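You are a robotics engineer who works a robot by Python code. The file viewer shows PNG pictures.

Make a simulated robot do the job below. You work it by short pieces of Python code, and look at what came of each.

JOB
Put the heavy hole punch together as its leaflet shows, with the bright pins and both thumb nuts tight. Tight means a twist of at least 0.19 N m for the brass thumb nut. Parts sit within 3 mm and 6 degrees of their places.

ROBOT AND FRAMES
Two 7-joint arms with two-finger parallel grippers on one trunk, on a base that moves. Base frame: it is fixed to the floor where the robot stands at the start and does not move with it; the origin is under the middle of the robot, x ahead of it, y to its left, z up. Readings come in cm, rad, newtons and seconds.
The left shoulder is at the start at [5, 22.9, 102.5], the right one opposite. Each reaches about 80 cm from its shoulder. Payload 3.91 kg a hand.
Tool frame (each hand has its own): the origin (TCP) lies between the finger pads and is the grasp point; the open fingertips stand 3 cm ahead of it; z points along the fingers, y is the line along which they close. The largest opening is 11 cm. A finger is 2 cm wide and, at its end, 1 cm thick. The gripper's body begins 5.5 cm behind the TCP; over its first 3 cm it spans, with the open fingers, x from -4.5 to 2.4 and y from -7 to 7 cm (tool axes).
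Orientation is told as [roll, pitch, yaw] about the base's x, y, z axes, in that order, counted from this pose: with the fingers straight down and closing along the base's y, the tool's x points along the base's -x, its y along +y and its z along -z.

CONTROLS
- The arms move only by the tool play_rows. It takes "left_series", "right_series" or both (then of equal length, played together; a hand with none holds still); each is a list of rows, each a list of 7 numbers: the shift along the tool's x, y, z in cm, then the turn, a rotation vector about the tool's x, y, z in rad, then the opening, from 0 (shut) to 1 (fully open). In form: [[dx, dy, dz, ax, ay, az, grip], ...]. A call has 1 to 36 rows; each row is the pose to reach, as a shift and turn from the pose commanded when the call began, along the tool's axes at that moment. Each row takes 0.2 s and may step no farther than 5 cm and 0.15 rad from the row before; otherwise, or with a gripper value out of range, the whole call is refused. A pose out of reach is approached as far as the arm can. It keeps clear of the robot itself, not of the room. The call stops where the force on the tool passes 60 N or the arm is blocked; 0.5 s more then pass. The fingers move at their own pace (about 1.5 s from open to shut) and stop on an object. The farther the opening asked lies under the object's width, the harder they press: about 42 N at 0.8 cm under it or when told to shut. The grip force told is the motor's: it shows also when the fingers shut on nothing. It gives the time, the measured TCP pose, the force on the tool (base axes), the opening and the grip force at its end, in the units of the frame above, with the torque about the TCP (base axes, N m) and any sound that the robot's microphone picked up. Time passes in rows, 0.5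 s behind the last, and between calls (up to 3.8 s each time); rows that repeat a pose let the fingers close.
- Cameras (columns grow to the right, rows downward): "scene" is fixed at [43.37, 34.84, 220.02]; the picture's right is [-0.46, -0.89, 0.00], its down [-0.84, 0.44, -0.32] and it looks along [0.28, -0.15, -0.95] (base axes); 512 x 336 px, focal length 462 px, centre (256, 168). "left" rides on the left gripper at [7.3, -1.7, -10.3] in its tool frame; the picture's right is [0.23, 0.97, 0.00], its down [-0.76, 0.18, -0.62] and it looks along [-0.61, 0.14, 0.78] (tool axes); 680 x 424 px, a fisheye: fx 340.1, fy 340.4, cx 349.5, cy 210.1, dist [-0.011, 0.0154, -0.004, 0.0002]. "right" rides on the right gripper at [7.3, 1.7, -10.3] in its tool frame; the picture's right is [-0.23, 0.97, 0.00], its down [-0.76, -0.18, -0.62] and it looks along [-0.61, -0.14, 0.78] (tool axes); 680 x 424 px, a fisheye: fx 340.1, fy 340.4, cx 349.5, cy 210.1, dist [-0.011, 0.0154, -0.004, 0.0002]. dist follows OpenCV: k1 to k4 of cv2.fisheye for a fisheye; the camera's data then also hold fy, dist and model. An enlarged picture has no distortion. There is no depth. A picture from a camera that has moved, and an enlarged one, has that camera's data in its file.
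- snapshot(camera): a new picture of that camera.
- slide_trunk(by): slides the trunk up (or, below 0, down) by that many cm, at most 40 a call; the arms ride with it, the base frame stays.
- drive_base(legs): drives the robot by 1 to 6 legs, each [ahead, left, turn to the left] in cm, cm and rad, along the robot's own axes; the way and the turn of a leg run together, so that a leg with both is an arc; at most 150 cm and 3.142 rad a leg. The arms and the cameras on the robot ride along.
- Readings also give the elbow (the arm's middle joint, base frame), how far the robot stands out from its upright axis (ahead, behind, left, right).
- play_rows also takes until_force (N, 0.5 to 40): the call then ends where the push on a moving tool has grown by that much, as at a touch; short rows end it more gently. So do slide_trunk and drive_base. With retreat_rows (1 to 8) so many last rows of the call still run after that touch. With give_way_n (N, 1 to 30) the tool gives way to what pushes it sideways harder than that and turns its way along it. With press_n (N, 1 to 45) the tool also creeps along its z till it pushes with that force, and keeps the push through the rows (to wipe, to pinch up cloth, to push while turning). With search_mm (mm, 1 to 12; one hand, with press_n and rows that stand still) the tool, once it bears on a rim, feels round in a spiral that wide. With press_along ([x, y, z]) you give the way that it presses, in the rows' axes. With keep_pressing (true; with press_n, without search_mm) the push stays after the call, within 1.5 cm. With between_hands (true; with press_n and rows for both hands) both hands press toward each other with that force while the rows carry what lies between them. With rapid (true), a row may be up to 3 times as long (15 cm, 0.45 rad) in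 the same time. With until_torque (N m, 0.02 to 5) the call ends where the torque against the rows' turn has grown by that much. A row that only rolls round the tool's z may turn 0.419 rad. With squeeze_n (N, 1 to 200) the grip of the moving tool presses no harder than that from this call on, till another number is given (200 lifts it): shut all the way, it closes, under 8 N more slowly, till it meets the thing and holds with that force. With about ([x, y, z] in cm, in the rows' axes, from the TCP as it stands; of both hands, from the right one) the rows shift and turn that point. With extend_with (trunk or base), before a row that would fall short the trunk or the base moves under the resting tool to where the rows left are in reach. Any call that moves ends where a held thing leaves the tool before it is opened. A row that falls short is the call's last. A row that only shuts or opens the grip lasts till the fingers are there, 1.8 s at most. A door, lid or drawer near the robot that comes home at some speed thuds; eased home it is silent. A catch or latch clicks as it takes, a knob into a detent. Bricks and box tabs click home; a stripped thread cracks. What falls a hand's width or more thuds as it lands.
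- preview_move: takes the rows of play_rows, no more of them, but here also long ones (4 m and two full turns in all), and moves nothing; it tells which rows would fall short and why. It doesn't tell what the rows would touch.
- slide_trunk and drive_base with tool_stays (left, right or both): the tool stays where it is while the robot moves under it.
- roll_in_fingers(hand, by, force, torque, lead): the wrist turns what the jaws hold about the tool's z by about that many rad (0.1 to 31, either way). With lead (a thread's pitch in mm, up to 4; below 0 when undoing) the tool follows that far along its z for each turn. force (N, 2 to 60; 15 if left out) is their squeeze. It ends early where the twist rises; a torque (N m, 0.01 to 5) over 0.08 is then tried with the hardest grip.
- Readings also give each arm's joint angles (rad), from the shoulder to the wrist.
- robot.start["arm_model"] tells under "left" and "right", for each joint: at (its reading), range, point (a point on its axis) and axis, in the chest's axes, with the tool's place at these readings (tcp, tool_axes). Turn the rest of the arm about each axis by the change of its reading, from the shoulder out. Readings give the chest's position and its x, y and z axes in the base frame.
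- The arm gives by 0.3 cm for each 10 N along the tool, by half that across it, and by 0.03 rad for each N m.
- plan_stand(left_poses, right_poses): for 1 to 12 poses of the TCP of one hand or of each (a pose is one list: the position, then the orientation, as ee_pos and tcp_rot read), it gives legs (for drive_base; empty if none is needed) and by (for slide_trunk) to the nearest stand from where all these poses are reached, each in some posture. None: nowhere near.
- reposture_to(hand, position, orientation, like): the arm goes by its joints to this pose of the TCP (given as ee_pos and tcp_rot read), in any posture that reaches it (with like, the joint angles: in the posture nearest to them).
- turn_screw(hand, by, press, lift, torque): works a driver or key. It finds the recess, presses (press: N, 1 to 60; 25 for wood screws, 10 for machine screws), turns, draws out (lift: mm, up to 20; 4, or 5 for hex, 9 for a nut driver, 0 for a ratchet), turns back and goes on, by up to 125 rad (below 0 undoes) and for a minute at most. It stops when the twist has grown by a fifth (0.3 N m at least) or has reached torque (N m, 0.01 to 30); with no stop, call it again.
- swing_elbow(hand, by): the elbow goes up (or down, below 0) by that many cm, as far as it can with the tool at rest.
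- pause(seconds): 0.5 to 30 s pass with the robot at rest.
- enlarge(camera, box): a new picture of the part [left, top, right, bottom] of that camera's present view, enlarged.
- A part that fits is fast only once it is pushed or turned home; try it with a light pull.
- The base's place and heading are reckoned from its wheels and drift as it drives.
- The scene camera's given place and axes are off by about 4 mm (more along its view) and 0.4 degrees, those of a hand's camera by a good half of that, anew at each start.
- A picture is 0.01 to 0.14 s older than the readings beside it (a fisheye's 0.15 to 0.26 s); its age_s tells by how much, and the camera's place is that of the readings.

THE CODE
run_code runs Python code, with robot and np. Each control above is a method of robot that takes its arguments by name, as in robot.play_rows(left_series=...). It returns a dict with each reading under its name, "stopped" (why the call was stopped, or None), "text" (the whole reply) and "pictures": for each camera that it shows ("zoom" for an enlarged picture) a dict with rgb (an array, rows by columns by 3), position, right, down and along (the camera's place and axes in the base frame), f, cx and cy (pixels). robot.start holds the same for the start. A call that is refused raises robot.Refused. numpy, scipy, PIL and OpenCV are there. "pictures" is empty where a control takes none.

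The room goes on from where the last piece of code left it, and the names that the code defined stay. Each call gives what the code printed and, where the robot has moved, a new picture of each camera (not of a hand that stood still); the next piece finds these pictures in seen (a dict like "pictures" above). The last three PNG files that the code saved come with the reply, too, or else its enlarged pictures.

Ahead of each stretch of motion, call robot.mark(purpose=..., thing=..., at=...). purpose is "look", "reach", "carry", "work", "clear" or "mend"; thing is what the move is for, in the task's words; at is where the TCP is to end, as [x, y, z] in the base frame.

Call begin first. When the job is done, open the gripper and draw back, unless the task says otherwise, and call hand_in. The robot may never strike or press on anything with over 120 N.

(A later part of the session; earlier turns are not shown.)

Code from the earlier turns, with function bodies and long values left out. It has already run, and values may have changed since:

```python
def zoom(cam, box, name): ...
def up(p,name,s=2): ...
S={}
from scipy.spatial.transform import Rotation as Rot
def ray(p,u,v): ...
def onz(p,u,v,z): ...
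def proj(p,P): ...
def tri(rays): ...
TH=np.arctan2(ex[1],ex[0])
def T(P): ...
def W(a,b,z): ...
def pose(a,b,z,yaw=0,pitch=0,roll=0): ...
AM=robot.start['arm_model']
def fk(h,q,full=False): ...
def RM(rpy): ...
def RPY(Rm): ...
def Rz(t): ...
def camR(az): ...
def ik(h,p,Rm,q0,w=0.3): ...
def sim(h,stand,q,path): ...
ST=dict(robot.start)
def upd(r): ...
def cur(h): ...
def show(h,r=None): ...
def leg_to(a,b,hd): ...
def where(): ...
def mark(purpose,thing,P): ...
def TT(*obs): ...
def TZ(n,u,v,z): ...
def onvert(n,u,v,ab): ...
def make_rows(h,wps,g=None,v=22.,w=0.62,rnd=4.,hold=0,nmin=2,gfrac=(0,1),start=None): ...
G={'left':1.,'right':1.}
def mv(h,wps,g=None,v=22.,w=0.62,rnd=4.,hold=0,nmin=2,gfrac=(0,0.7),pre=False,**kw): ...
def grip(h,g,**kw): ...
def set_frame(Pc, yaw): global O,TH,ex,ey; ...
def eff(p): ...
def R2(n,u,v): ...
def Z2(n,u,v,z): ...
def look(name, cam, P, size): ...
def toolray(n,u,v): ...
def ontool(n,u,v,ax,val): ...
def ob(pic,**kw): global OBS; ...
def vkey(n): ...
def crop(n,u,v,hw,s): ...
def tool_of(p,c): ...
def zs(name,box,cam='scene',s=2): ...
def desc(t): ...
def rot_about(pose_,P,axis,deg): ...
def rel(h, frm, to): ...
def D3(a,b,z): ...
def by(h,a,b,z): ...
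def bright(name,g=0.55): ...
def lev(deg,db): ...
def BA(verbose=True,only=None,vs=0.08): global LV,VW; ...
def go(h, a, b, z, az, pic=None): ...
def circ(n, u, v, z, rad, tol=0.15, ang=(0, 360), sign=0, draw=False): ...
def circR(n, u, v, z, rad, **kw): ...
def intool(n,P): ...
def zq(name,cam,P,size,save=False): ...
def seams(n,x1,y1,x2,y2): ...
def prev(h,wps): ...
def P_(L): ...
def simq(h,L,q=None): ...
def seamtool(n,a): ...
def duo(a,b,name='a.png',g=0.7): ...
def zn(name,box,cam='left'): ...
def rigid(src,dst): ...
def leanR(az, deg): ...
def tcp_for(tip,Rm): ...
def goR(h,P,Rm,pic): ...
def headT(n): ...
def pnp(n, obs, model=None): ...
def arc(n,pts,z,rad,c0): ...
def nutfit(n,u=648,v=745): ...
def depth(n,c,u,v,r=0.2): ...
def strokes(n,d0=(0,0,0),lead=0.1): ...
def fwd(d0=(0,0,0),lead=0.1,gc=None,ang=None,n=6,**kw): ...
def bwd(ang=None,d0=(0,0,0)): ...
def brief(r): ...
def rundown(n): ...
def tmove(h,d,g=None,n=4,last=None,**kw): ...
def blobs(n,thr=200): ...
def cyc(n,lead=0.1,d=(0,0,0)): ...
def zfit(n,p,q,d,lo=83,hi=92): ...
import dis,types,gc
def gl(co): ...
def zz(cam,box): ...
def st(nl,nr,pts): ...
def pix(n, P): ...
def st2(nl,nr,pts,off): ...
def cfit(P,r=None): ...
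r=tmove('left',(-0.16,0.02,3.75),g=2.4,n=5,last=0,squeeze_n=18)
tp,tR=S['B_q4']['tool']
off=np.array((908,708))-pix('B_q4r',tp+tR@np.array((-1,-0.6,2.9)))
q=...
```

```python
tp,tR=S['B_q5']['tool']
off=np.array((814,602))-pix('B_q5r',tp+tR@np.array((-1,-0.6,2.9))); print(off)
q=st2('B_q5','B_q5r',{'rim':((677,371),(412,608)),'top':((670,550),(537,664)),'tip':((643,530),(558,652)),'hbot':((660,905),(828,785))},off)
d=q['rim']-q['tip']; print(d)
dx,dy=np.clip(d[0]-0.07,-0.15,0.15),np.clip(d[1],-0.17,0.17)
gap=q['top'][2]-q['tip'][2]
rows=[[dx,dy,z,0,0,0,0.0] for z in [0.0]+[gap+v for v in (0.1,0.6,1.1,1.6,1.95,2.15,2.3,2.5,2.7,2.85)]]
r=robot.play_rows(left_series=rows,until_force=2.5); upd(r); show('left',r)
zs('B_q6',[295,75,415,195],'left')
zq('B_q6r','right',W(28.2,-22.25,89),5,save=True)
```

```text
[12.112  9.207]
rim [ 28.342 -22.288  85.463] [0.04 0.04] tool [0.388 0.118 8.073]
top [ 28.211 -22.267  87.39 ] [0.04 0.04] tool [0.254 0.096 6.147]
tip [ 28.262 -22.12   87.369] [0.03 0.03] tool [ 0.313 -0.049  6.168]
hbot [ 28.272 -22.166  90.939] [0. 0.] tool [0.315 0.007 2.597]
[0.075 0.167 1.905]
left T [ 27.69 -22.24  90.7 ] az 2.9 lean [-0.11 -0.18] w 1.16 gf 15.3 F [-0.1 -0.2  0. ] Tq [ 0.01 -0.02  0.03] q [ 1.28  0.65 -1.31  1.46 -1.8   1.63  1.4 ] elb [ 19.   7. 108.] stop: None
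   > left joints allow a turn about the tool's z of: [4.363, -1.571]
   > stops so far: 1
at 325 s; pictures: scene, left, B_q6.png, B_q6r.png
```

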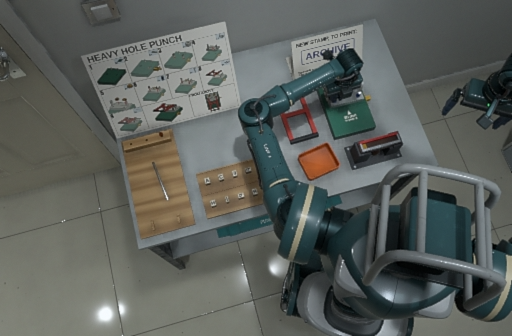

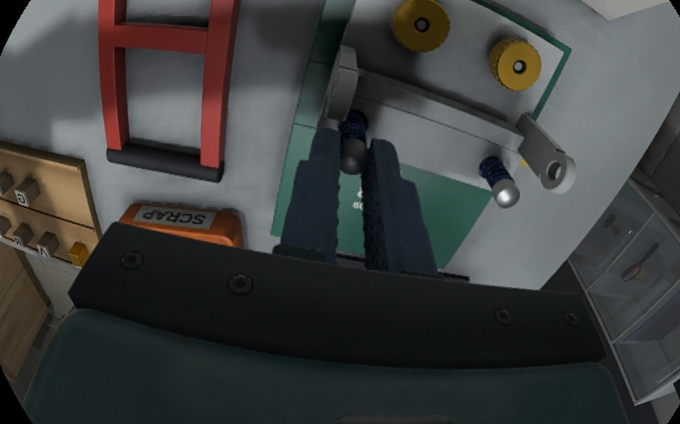

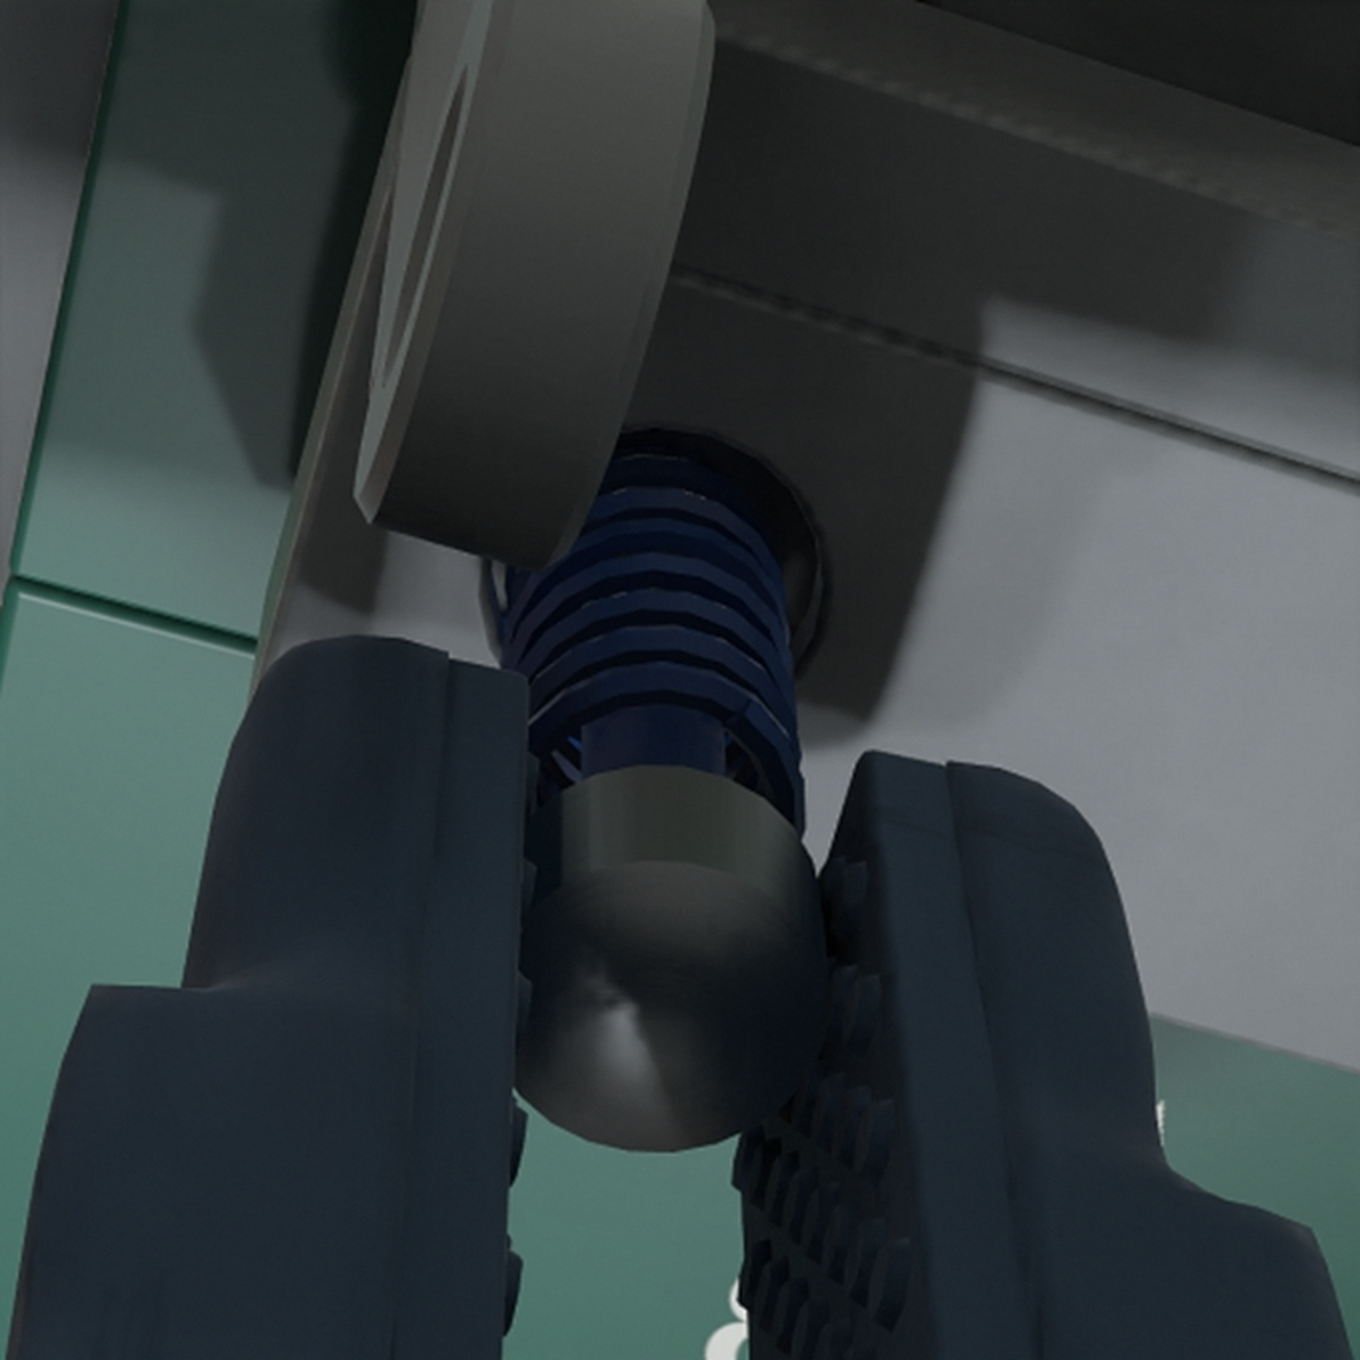

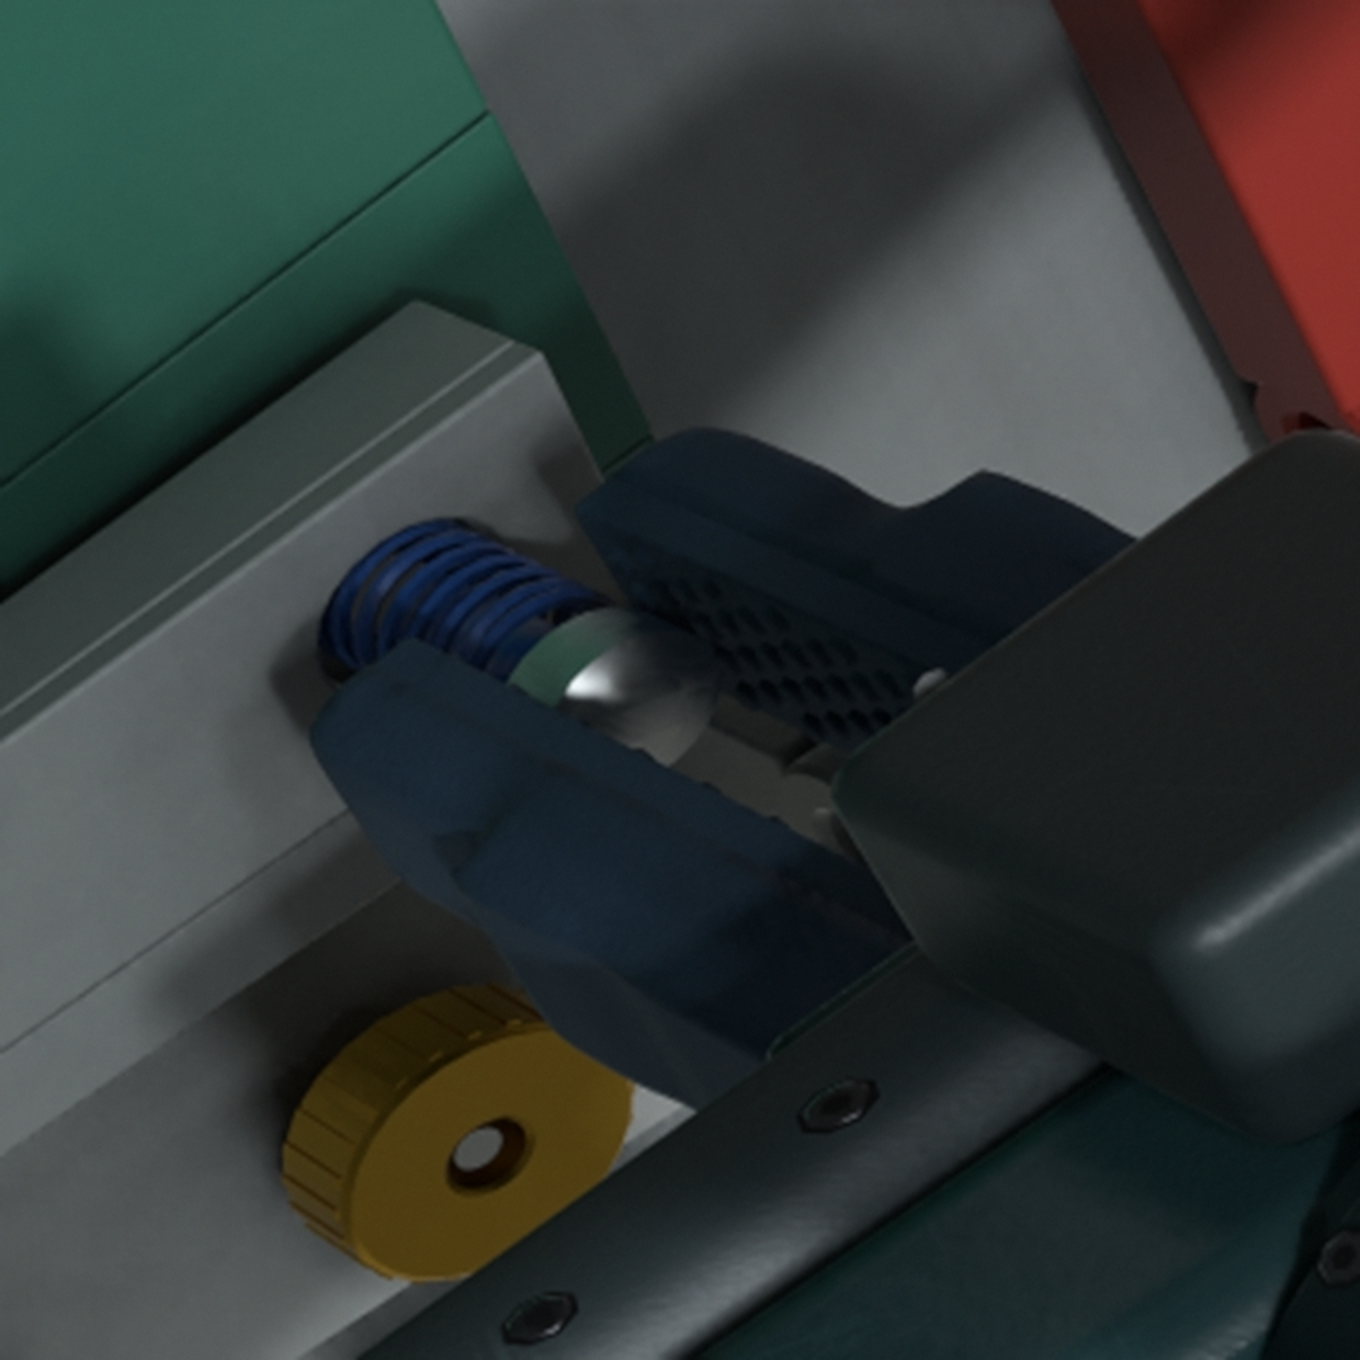

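```python
mark('clear','second bright pin',W(27.8,-22.25,90.7))
grip('left',2.2)
zs('B_q7w',[290,0,610,240],'left')
zs('B_q7l',[60,0,300,200],'left')
zq('B_q7r','right',W(28.5,-10,81),12,save=True)
```

```text
left T [ 27.69 -22.23  90.69] az 2.9 lean [-0.11 -0.18] w 2.18 gf 0.1 F [ 0.7 -0.9  0.8] Tq [-0.    0.01  0.02] q [ 1.28  0.65 -1.31  1.46 -1.8   1.62  1.4 ] elb [ 19.   7. 108.] stop: None
   > left joints allow a turn about the tool's z of: [4.363, -1.571]
   > stops so far: 1
at 325 s; pictures: scene, left, B_q7w.png, B_q7l.png, B_q7r.png
```

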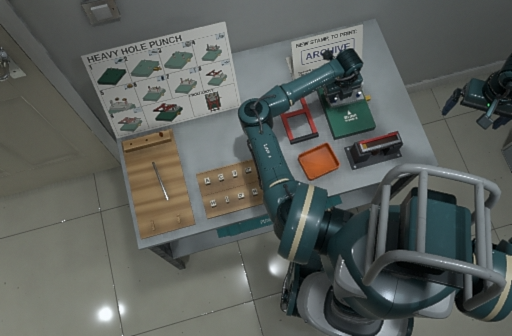

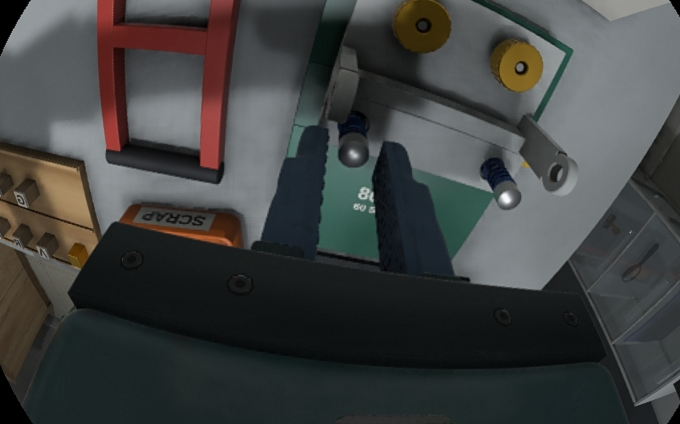

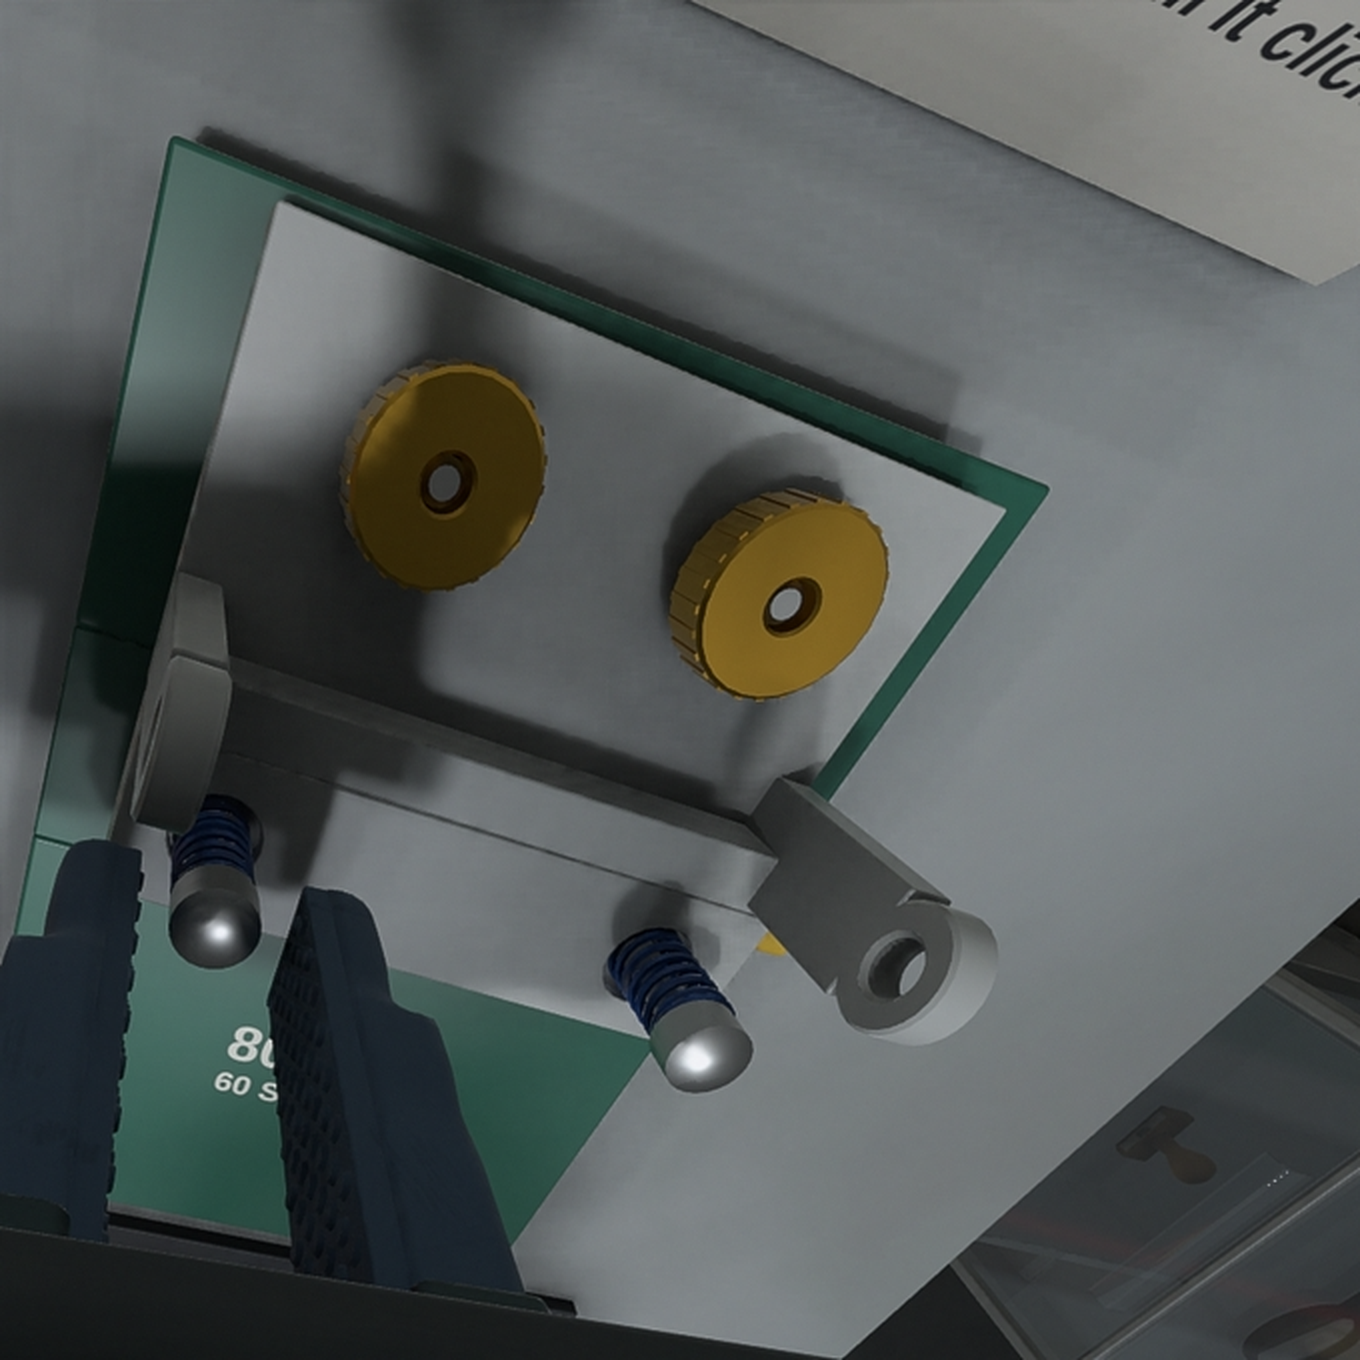

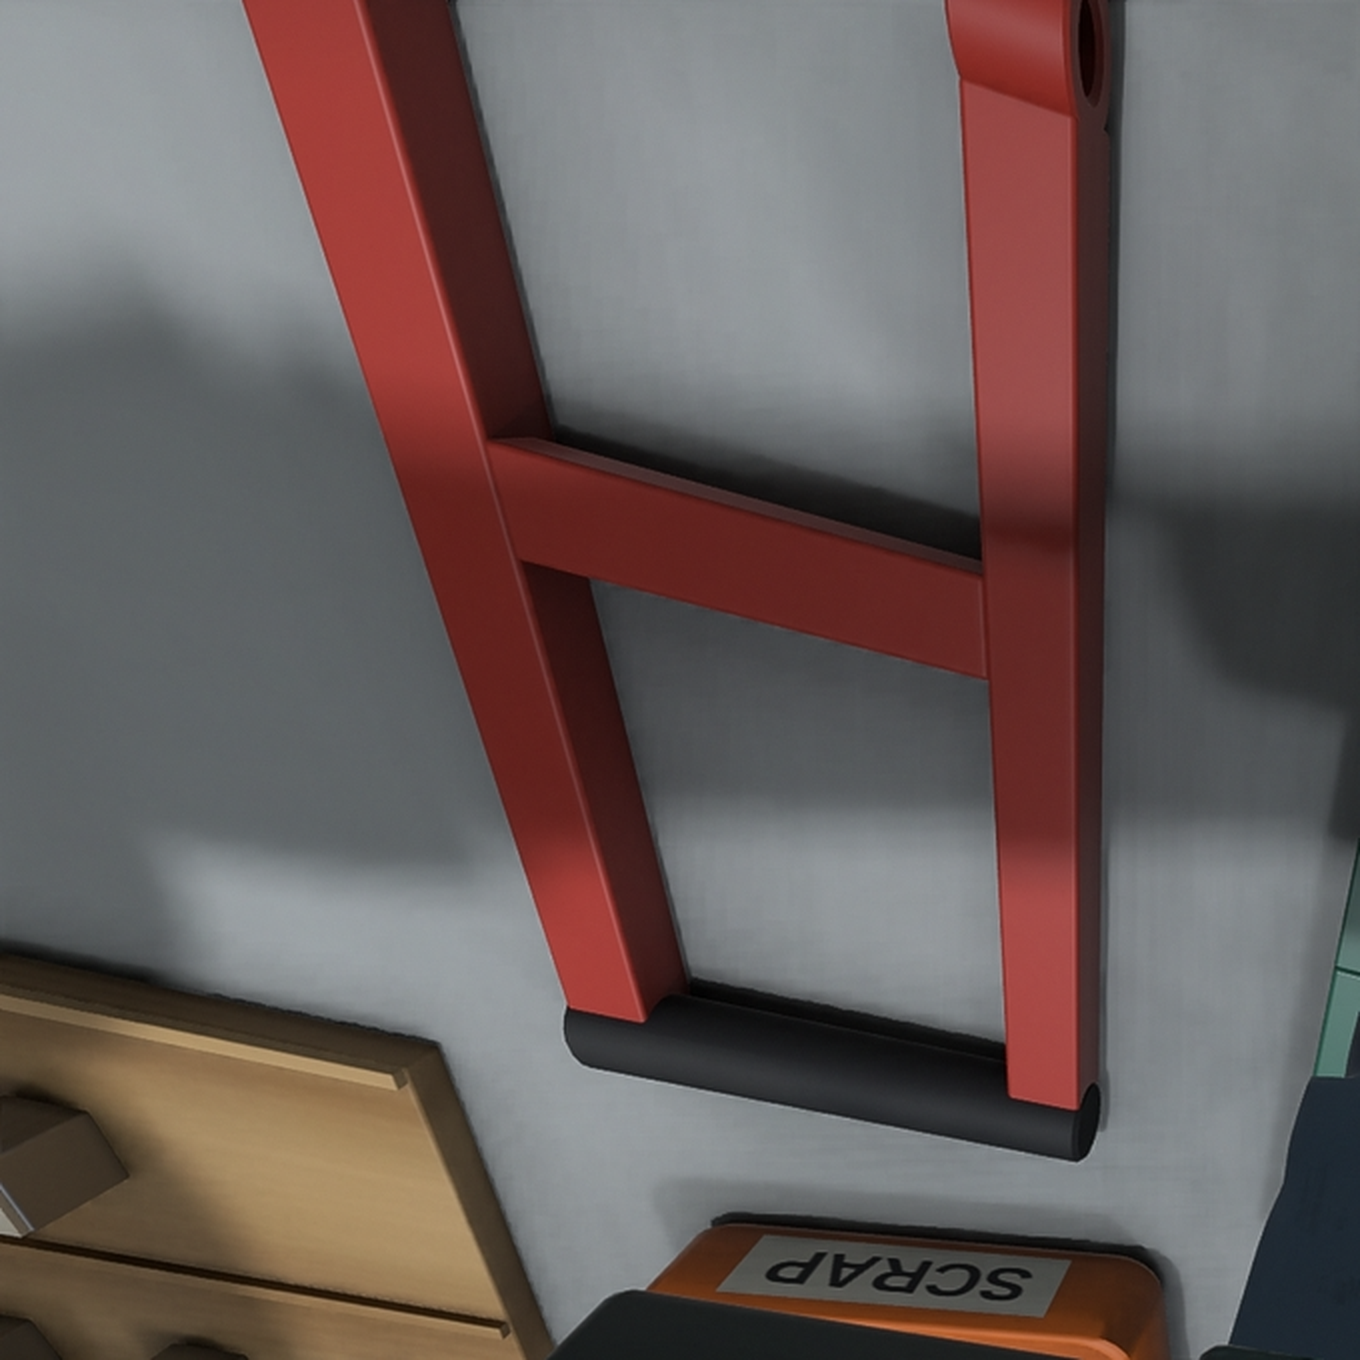

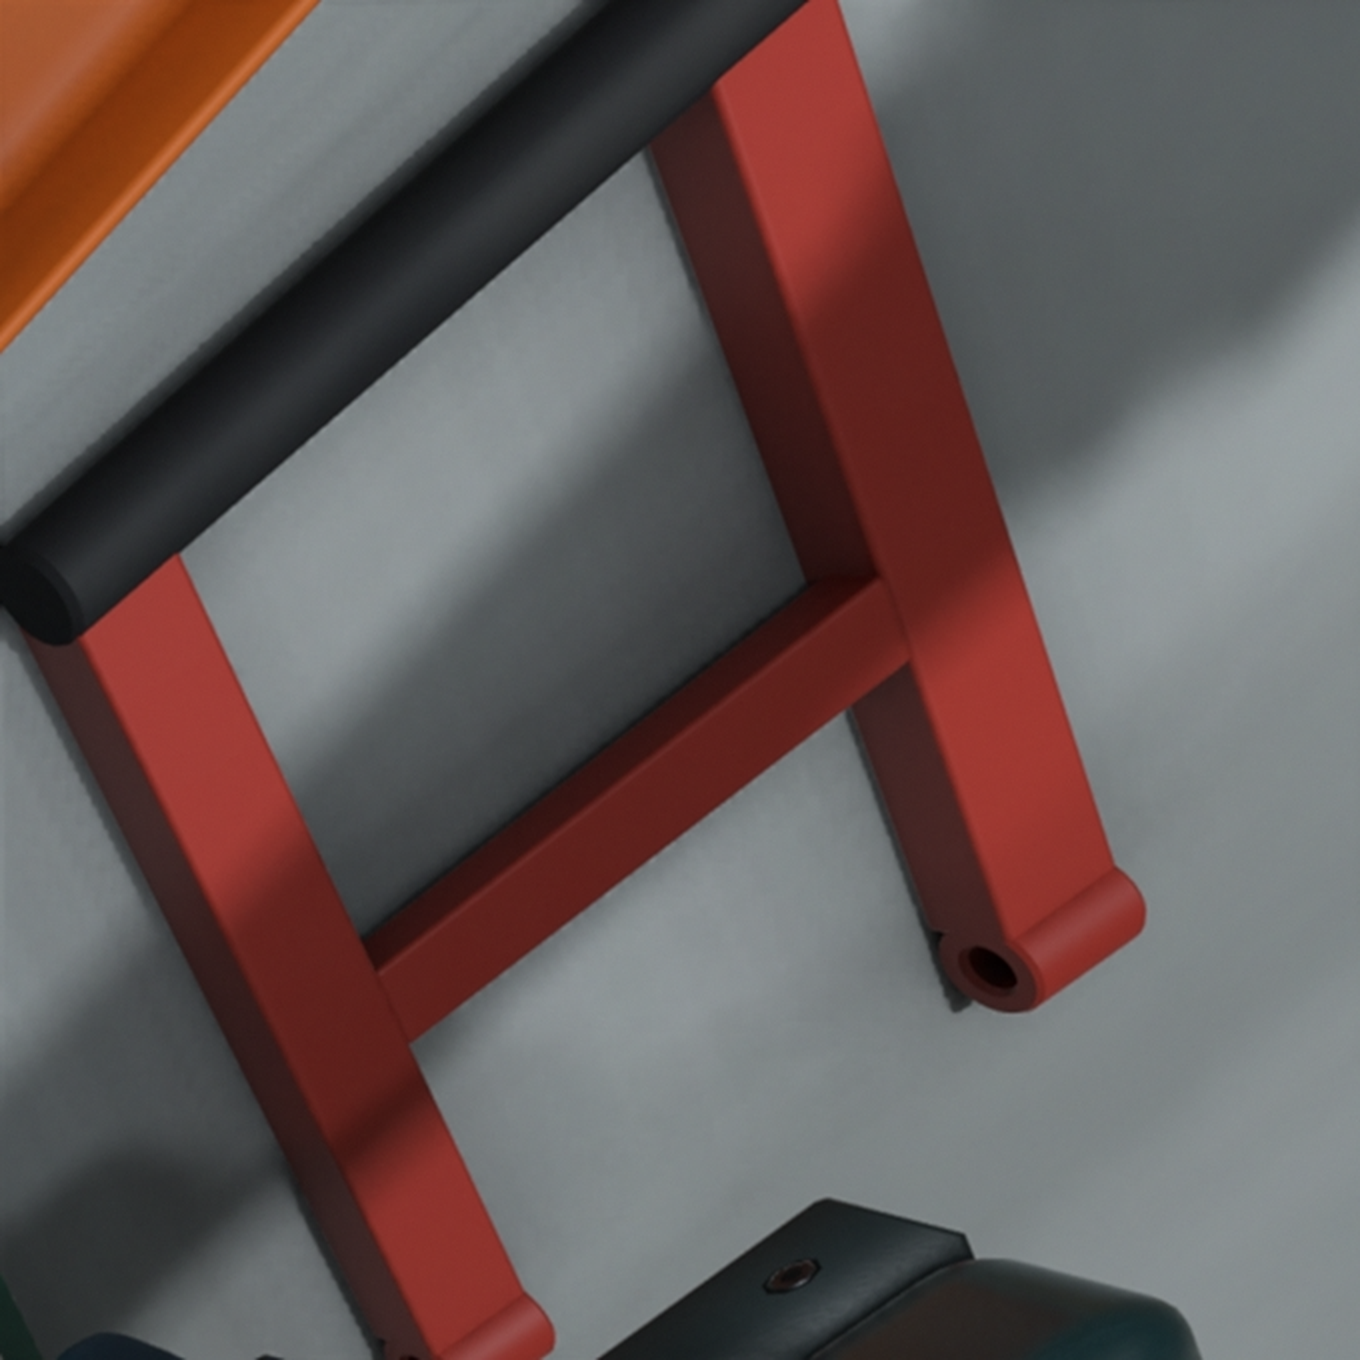

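```python
dis.dis(simq)
print({h:[j for j in AM[h]] for h in AM} if isinstance(AM['left'],dict) else None)
```

```text
   3           RESUME                   0

   4           LOAD_GLOBAL              0 (ST)
               LOAD_CONST               1 ('robot x, y, heading')
               BINARY_SUBSCR
               UNPACK_SEQUENCE          3
               STORE_FAST_STORE_FAST   52 (x, y)
               STORE_FAST               5 (t)
               LOAD_GLOBAL              3 (T + NULL)
               LOAD_GLOBAL              0 (ST)
               LOAD_CONST               2 ('chest position')
               BINARY_SUBSCR
               CALL                     1
               STORE_FAST               6 (c)

   5           LOAD_GLOBAL              5 (sim + NULL)
               LOAD_FAST_LOAD_FAST      6 (h, c)
               LOAD_CONST               3 (0)
               BINARY_SUBSCR
               LOAD_FAST                6 (c)
               LOAD_CONST               4 (1)
               BINARY_SUBSCR
               LOAD_GLOBAL              6 (np)
               LOAD_ATTR                9 (degrees + NULL|self)
               LOAD_FAST                5 (t)
               LOAD_GLOBAL             10 (TH)
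               BINARY_OP               10 (-)
               CALL                     1
               LOAD_FAST                6 (c)
               LOAD_CONST               5 (2)
               BINARY_SUBSCR
               BUILD_TUPLE              4
               LOAD_FAST                2 (q)
               POP_JUMP_IF_NOT_NONE    31 (to L1)
               LOAD_GLOBAL              6 (np)
               LOAD_ATTR               13 (array + NULL|self)
               LOAD_GLOBAL              0 (ST)
               LOAD_FAST                0 (h)
               LOAD_CONST               6 ('_joint angles')
               BINARY_OP                0 (+)
               BINARY_SUBSCR
               CALL                     1
               JUMP_FORWARD             1 (to L2)
       L1:     LOAD_FAST                2 (q)
       L2:     LOAD_FAST                1 (L)
               GET_ITER
               LOAD_FAST_AND_CLEAR      7 (l)
               SWAP                     2
       L3:     BUILD_LIST               0
               SWAP                     2
               GET_ITER
       L4:     FOR_ITER                16 (to L5)
               STORE_FAST               7 (l)
               LOAD_GLOBAL             15 (str + NULL)
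               LOAD_FAST                7 (l)
               CALL                     1
               LOAD_FAST                7 (l)
               BUILD_TUPLE              2
               LIST_APPEND              2
               JUMP_BACKWARD           18 (to L4)
       L5:     END_FOR
               POP_TOP
       L6:     SWAP                     2
               STORE_FAST               7 (l)
               CALL                     4
               RETURN_VALUE

  --   L7:     SWAP                     2
               POP_TOP

   5           SWAP                     2
               STORE_FAST               7 (l)
               RERAISE                  0
ExceptionTable:
  L3 to L6 -> L7 [7]
{'left': ['at', 'range', 'point', 'axis', 'slides', 'tcp', 'tool_axes'], 'right': ['at', 'range', 'point', 'axis', 'slides', 'tcp', 'tool_axes']}
at 325 s; pictures: none, as the robot has not moved
```

```python
zs('B_base',[230,110,512,336],'scene')
print(AM['right'])
```

```text
{'at': [2.00311, 0.46722, -1.29364, 1.58232, -1.13726, 2.00992, -1.87204], 'range': [[-1.15192, 2.96706], [-0.40143, 2.56563], [-2.56563, 2.56563], [0.03491, 2.51327], [-2.86234, 2.86234], [-2.00713, 2.00713], [-3.00197, 3.00197]], 'point': [[5.0, -16.46, 0.0], [5.0, -22.9, 0.0], [12.54, -27.09, 3.48], [30.69, -35.15, 12.46], [34.9, -27.73, 17.3], [40.4, -10.11, 25.99], [40.39, -10.11, 20.49]], 'axis': [[0.0, -1.0, 0.0], [0.419, 0.0, -0.908], [0.8107, -0.4504, 0.3741], [-0.5149, -0.2444, 0.8217], [0.2693, 0.8638, 0.4257], [-0.9548, 0.2971, 0.0013], [-0.001, 0.0009, -1.0]], 'slides': [False, False, False, False, False, False, False], 'tcp': [40.38, -10.09, 6.99], 'tool_axes': [[-1.0, 0.0003, 0.001], [0.0003, 1.0, 0.0009], [-0.001, 0.0009, -1.0]]}
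at 325 s; pictures: B_base.png
```

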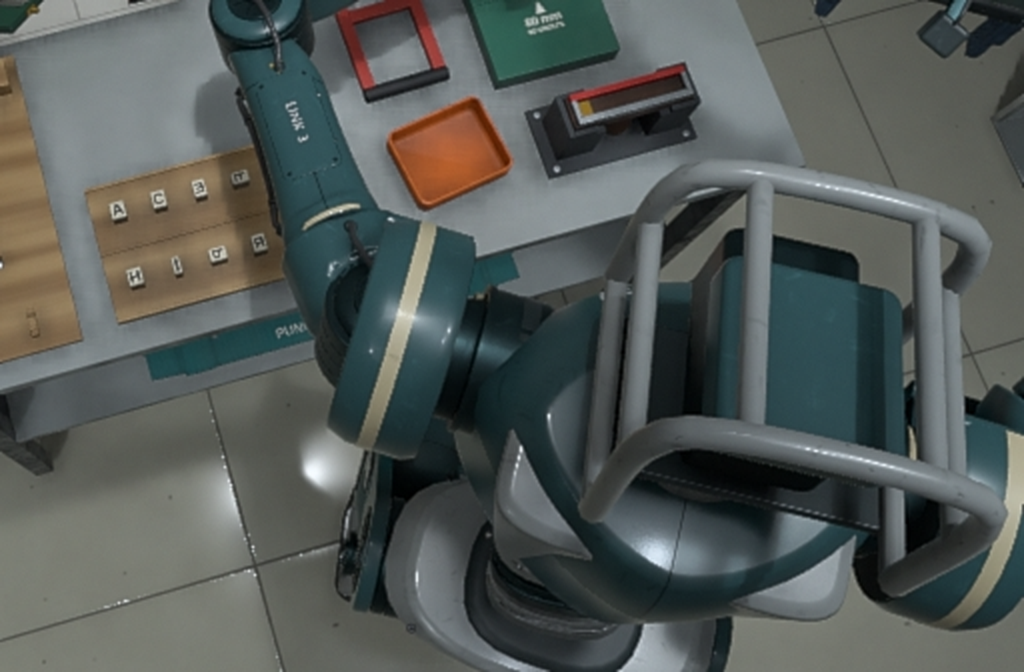

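```python
from scipy.spatial.transform import Slerp
def axR(pitch,yaw=0.0):
    # tool pointing to +b (turned by yaw), pitched down, camera on top
    p_,y_=np.radians(pitch),np.radians(yaw)
    h_=D3(-np.sin(y_),np.cos(y_),0); up_=np.array([0,0,1.0])
    zt=h_*np.cos(p_)-up_*np.sin(p_); xt=h_*np.sin(p_)+up_*np.cos(p_)
    return np.column_stack([xt,np.cross(zt,xt),zt])
def standM(st_):
    a_,b_,hd,z_=st_; return W(a_,b_,z_),Rot.from_euler('z',TH+np.radians(hd)).as_matrix()
def cur_stand():
    c_=T(ST['chest position']); return (c_[0],c_[1],np.degrees(ST['robot x, y, heading'][2]-TH),c_[2])
def conv(po,s_from,s_to):
    o1,R1=standM(s_from);o2,R2_=standM(s_to)
    return (o2+R2_@R1.T@(po[0]-o1),R2_@R1.T@po[1])
def simP(h,st_,poses,q=None,n=14):
    o,Rs=standM(st_); q=np.array(ST[h+'_joint angles']) if q is None else q
    for P,Rw in poses:
        p1,R1=Rs.T@(P-o),Rs.T@Rw; p0,R0_=fk(h,q)[:2]
        sl=Slerp([0,1],Rot.from_matrix([R0_,R1]))
        for s_ in np.linspace(0,1,n+1)[1:]:
            out=ik(h,p0+(p1-p0)*s_,sl(s_).as_matrix(),q); q=out[0] if isinstance(out,tuple) else out
        pe,Re=fk(h,q)[:2]
        sh=np.array([5,22.9 if h=='left' else -22.9,0])
        print(np.round(T(P),1),np.round(q,2),'err %.2f %.3f'%(np.linalg.norm(pe-p1),np.linalg.norm(Rot.from_matrix(Re.T@R1).as_rotvec())),'d %.1f'%np.linalg.norm(p1-19*R1[:,2]-sh))
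    return q
SB=cur_stand(); print(SB)
SC=(-29.2,-35,5,115.2)
R15=axR(15)
def tcpR(Pg,Rm_): return Pg-Rm_@np.array([0,0,1.85])
hand=(tcpR(W(20,-39,97),R15),R15); preh=(tcpR(W(20,-46,97),R15),R15)
qR=simP('right',SC,[preh,hand,(tcpR(W(30.55,-47,88.8),R15),R15),(tcpR(W(30.55,-33.3,88.8),R15),R15)])
qL=simP('left',SB,P_([(27.7,-22.2,97,3),(22,10,94,5),(18,37.8,88,8),(18,37.8,83.8,8),(18,37.8,91,8),(20,8,95,-30)])+[conv((W(20,-32.3,99.7),camR(-90)),SC,SB)])
qL=simP('left',SC,P_([(20,-32.3,104,-90),(29.6,-9.8,90,-88),(29.6,-9.8,83.4,-88),(29.6,-9.8,96,-88),(23.7,-26.3,96,-90),(23.7,-26.3,91.4,-90)]),q=qL)
```

```text
(np.float64(-27.85178993817287), np.float64(-10.81179268506968), np.float64(-32.84829568705175), np.float64(115.14))
[ 20.  -47.8  97.5] [ 1.04  1.06 -1.26  1.62 -0.48  0.93 -1.55] err 0.00 0.000 d 45.0
[ 20.  -40.8  97.5] [ 1.09  0.92 -1.31  1.66 -0.56  0.77 -1.45] err 0.00 0.000 d 44.2
[ 30.6 -48.8  89.3] [ 1.06  0.64 -1.26  0.81 -0.49  1.27 -1.79] err 0.00 0.000 d 57.6
[ 30.5 -35.1  89.3] [ 1.08  0.43 -1.3   0.88 -0.54  1.01 -1.7 ] err 0.00 0.000 d 56.9
[ 27.7 -22.2  97. ] [ 1.39  0.65 -1.27  1.47 -1.74  1.75  1.41] err 0.00 0.000 d 47.9
[22. 10. 94.] [ 1.17  1.74 -1.29  2.11 -1.57  1.44  1.04] err 0.00 0.000 d 33.6
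[18.  37.8 88. ] [ 1.2   2.16 -1.73  1.66 -1.39  1.09  0.15] err 0.00 0.000 d 44.2
[18.  37.8 83.8] [ 1.22  2.09 -1.86  1.61 -1.39  0.98  0.16] err 0.00 0.000 d 45.1
[18.  37.8 91. ] [ 1.19  2.2  -1.64  1.68 -1.38  1.17  0.15] err 0.00 0.000 d 43.7
[20.  8. 95.] [ 1.18  1.72 -1.25  2.2  -1.57  1.48  0.53] err 0.00 0.000 d 31.3
[ 12.7 -38.9  99.6] [ 1.5   0.13 -1.36  1.32 -1.69  1.75 -0.49] err 0.00 0.000 d 50.7
[ 20.  -32.3 104. ] [ 1.57  0.11 -1.31  1.29 -1.64  1.82 -0.49] err 0.00 0.000 d 51.2
[29.6 -9.8 90. ] [ 1.38  0.4  -1.39  0.94 -1.77  1.55 -1.1 ] err 0.00 0.000 d 56.2
[29.6 -9.8 83.4] [ 1.29  0.36 -1.42  0.84 -1.8   1.43 -1.14] err 0.00 0.000 d 57.3
[29.6 -9.8 96. ] [ 1.47  0.42 -1.37  0.97 -1.74  1.65 -1.09] err 0.00 0.000 d 55.8
[ 23.7 -26.3  96. ] [ 1.45  0.23 -1.38  1.24 -1.74  1.69 -0.67] err 0.00 0.000 d 52.0
[ 23.7 -26.3  91.4] [ 1.38  0.23 -1.42  1.23 -1.78  1.61 -0.68] err 0.00 0.000 d 52.2
at 325 s; pictures: none, as the robot has not moved
```

```python
a,b,z=T(cur('left')[0])
wps=P_([(a,b,97.5,2.9),(22,10,94,6),(17.5,37.75,91,9.3),(17.5,37.75,86.8,9.3)])
if prev('left',wps):
    mark('reach','axle',W(17.6,37.77,83.75))
    mv('left',wps,g=2.6,rnd=2.5,gfrac=(0.3,0.7),hold=1)
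    zs('B_a1',[240,0,460,260],'left')
    zq('B_a1r','right',W(29,-26.2,87),9,save=True)
```

```text
every row is in reach
left T [17.7  37.74 87.08] az 9.2 lean [ 0.29 -0.01] w 2.48 gf 0.0 F [ 0.7 -0.3  0.1] Tq [ 0.02  0.01 -0.04] q [ 1.2   2.15 -1.76  1.66 -1.39  1.05  0.18] elb [ -9.  36. 121.] stop: None
   > left joints allow a turn about the tool's z of: [3.142, -2.793]
   > stops so far: 1
at 330 s; pictures: scene, left, B_a1.png, B_a1r.png
```

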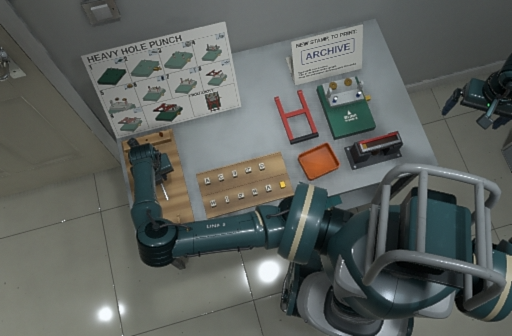

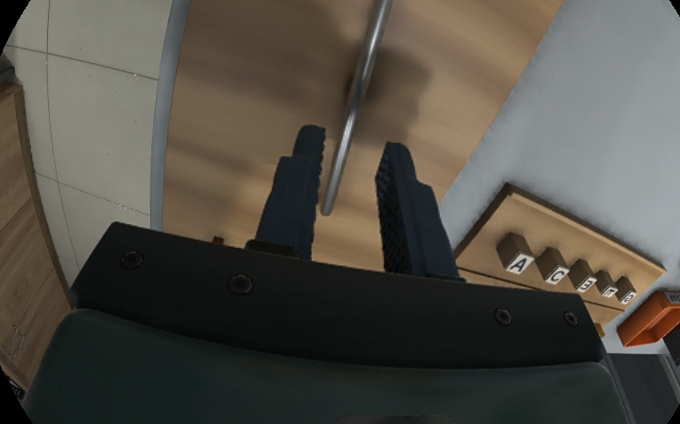

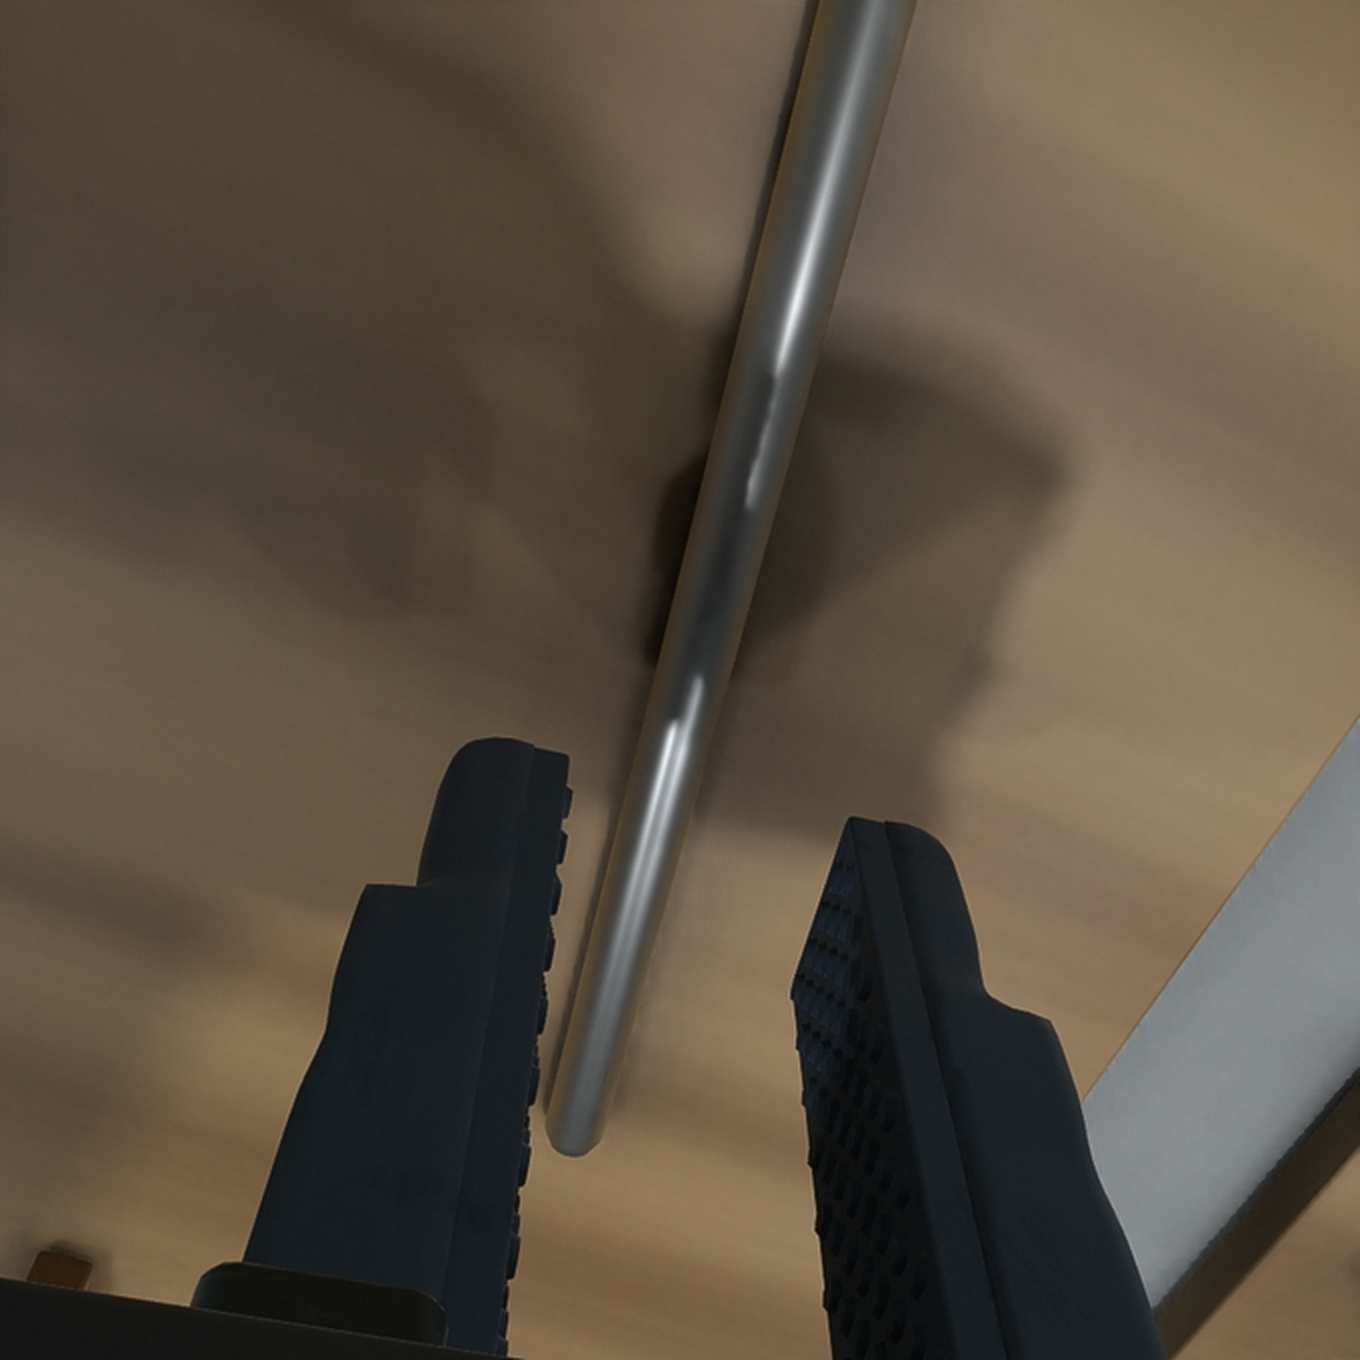

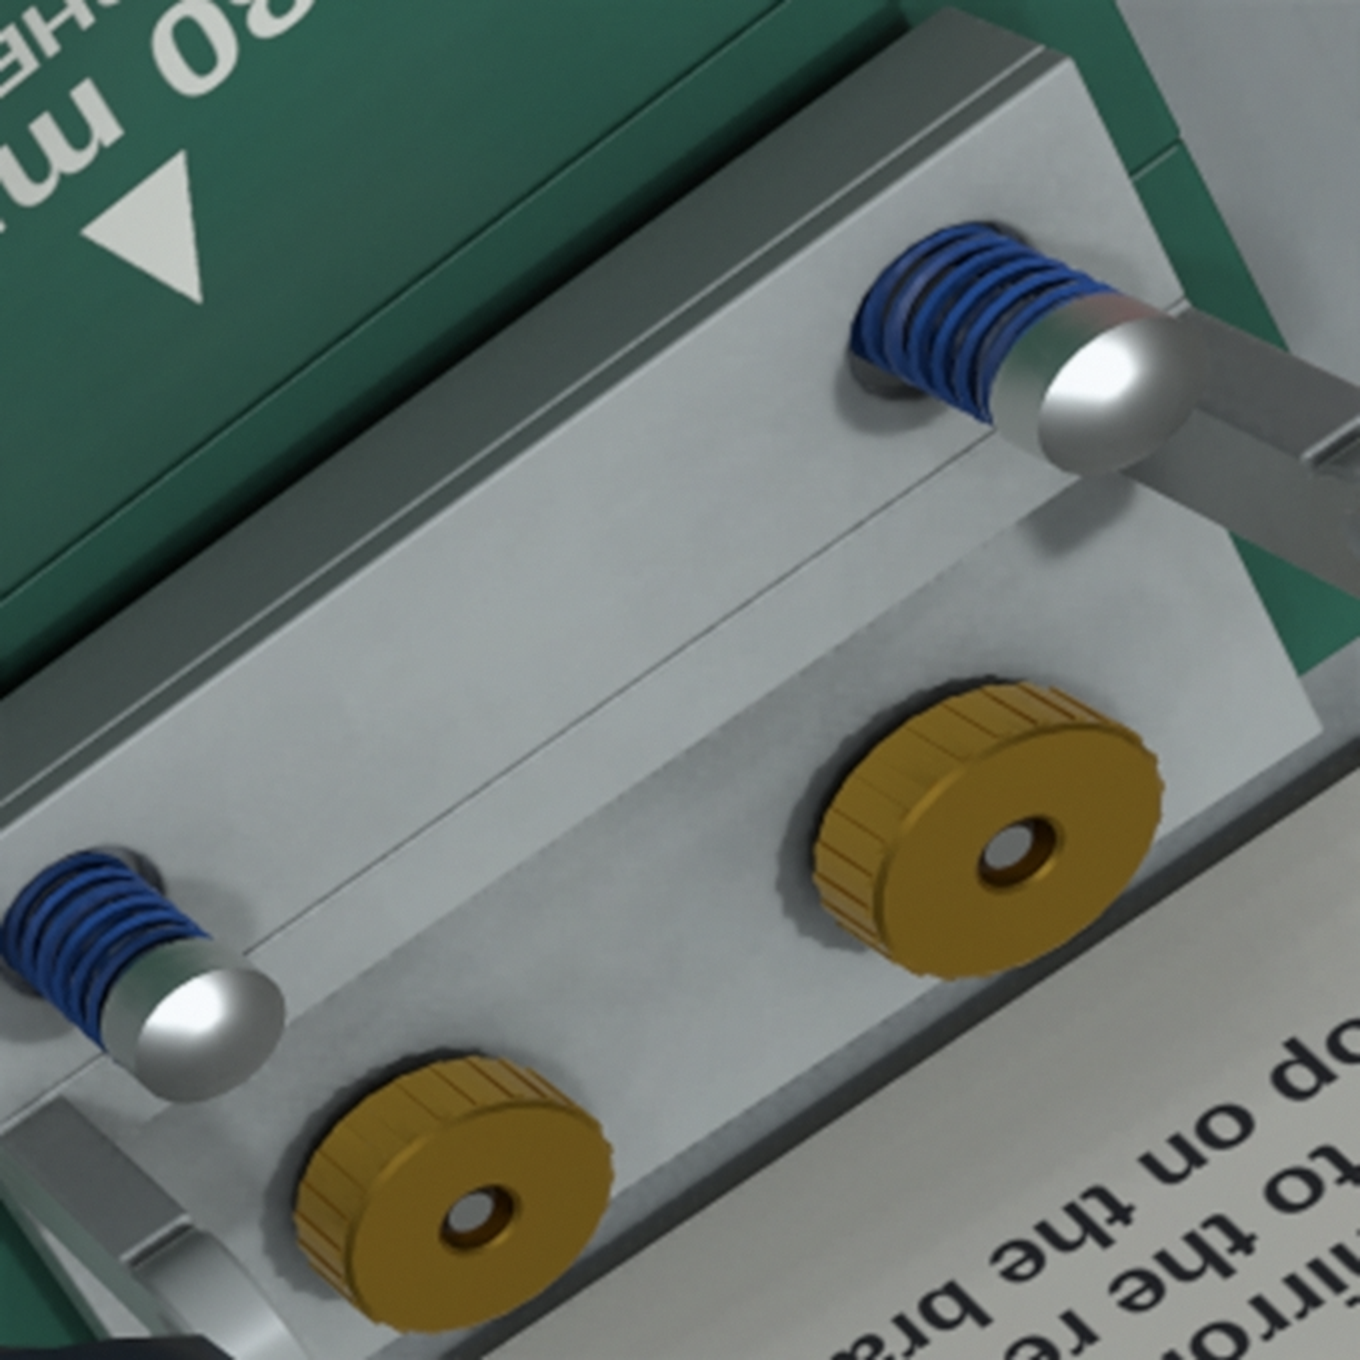

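```python
p1=intool('B_a1',W(*TZ('B_a1',867,0,80.9))); p2=intool('B_a1',W(*TZ('B_a1',575,1132,80.9))); print(p1,p2)
print(np.linalg.norm(TZ('B_a1',819,0,80.9)-TZ('B_a1',915,0,80.9)))
yaw_=np.arctan2(p1[1]-p2[1],p1[0]-p2[0]); y0=p2[1]+(p1[1]-p2[1])*(0-p2[0])/(p1[0]-p2[0]); print(np.degrees(yaw_),y0)
dz=(p1[2]+p2[2])/2+0.3-3.07
g_=1.9/11
rows=[[0,(y0-0.02)*min(1,(i+1)/3),z,0,0,yaw_*min(1,(i+1)/3),g_] for i,z in enumerate([0.5,1.0,1.5,2.0,dz-0.8,dz-0.4,dz-0.2,dz,dz+0.15,dz+0.3])]
r=robot.play_rows(left_series=rows,until_force=2.5); G['left']=g_; upd(r); show('left',r)
zs('B_a2',[240,0,460,260],'left')
```

```text
[ 6.78  -0.018  6.319] [-5.992 -0.133  6.266]
0.8215932233702907
0.5143224165326586 -0.07894282988860823
left T [17.71 37.76 83.7 ] az 8.7 lean [ 0.36 -0.06] w 1.81 gf 0.0 F [ 0.1 -0.4  0.2] Tq [0.01 0.01 0.02] q [ 1.23  2.1  -1.87  1.62 -1.4   0.97  0.17] elb [ -7.  36. 119.] stop: stopped in row 8 (left hand): the force on the tool changed by as much as was asked; the commanded pose now lies on the row's line, as far along as the tool got
   > left joints allow a turn about the tool's z of: [3.142, -4.363]
   > stops so far: 1
   > stopped in row 8 (left hand): the force on the tool changed by as much as was asked; the commanded pose now lies on the row's line, as far along as the tool got
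at 332 s; pictures: scene, left, B_a2.png
```

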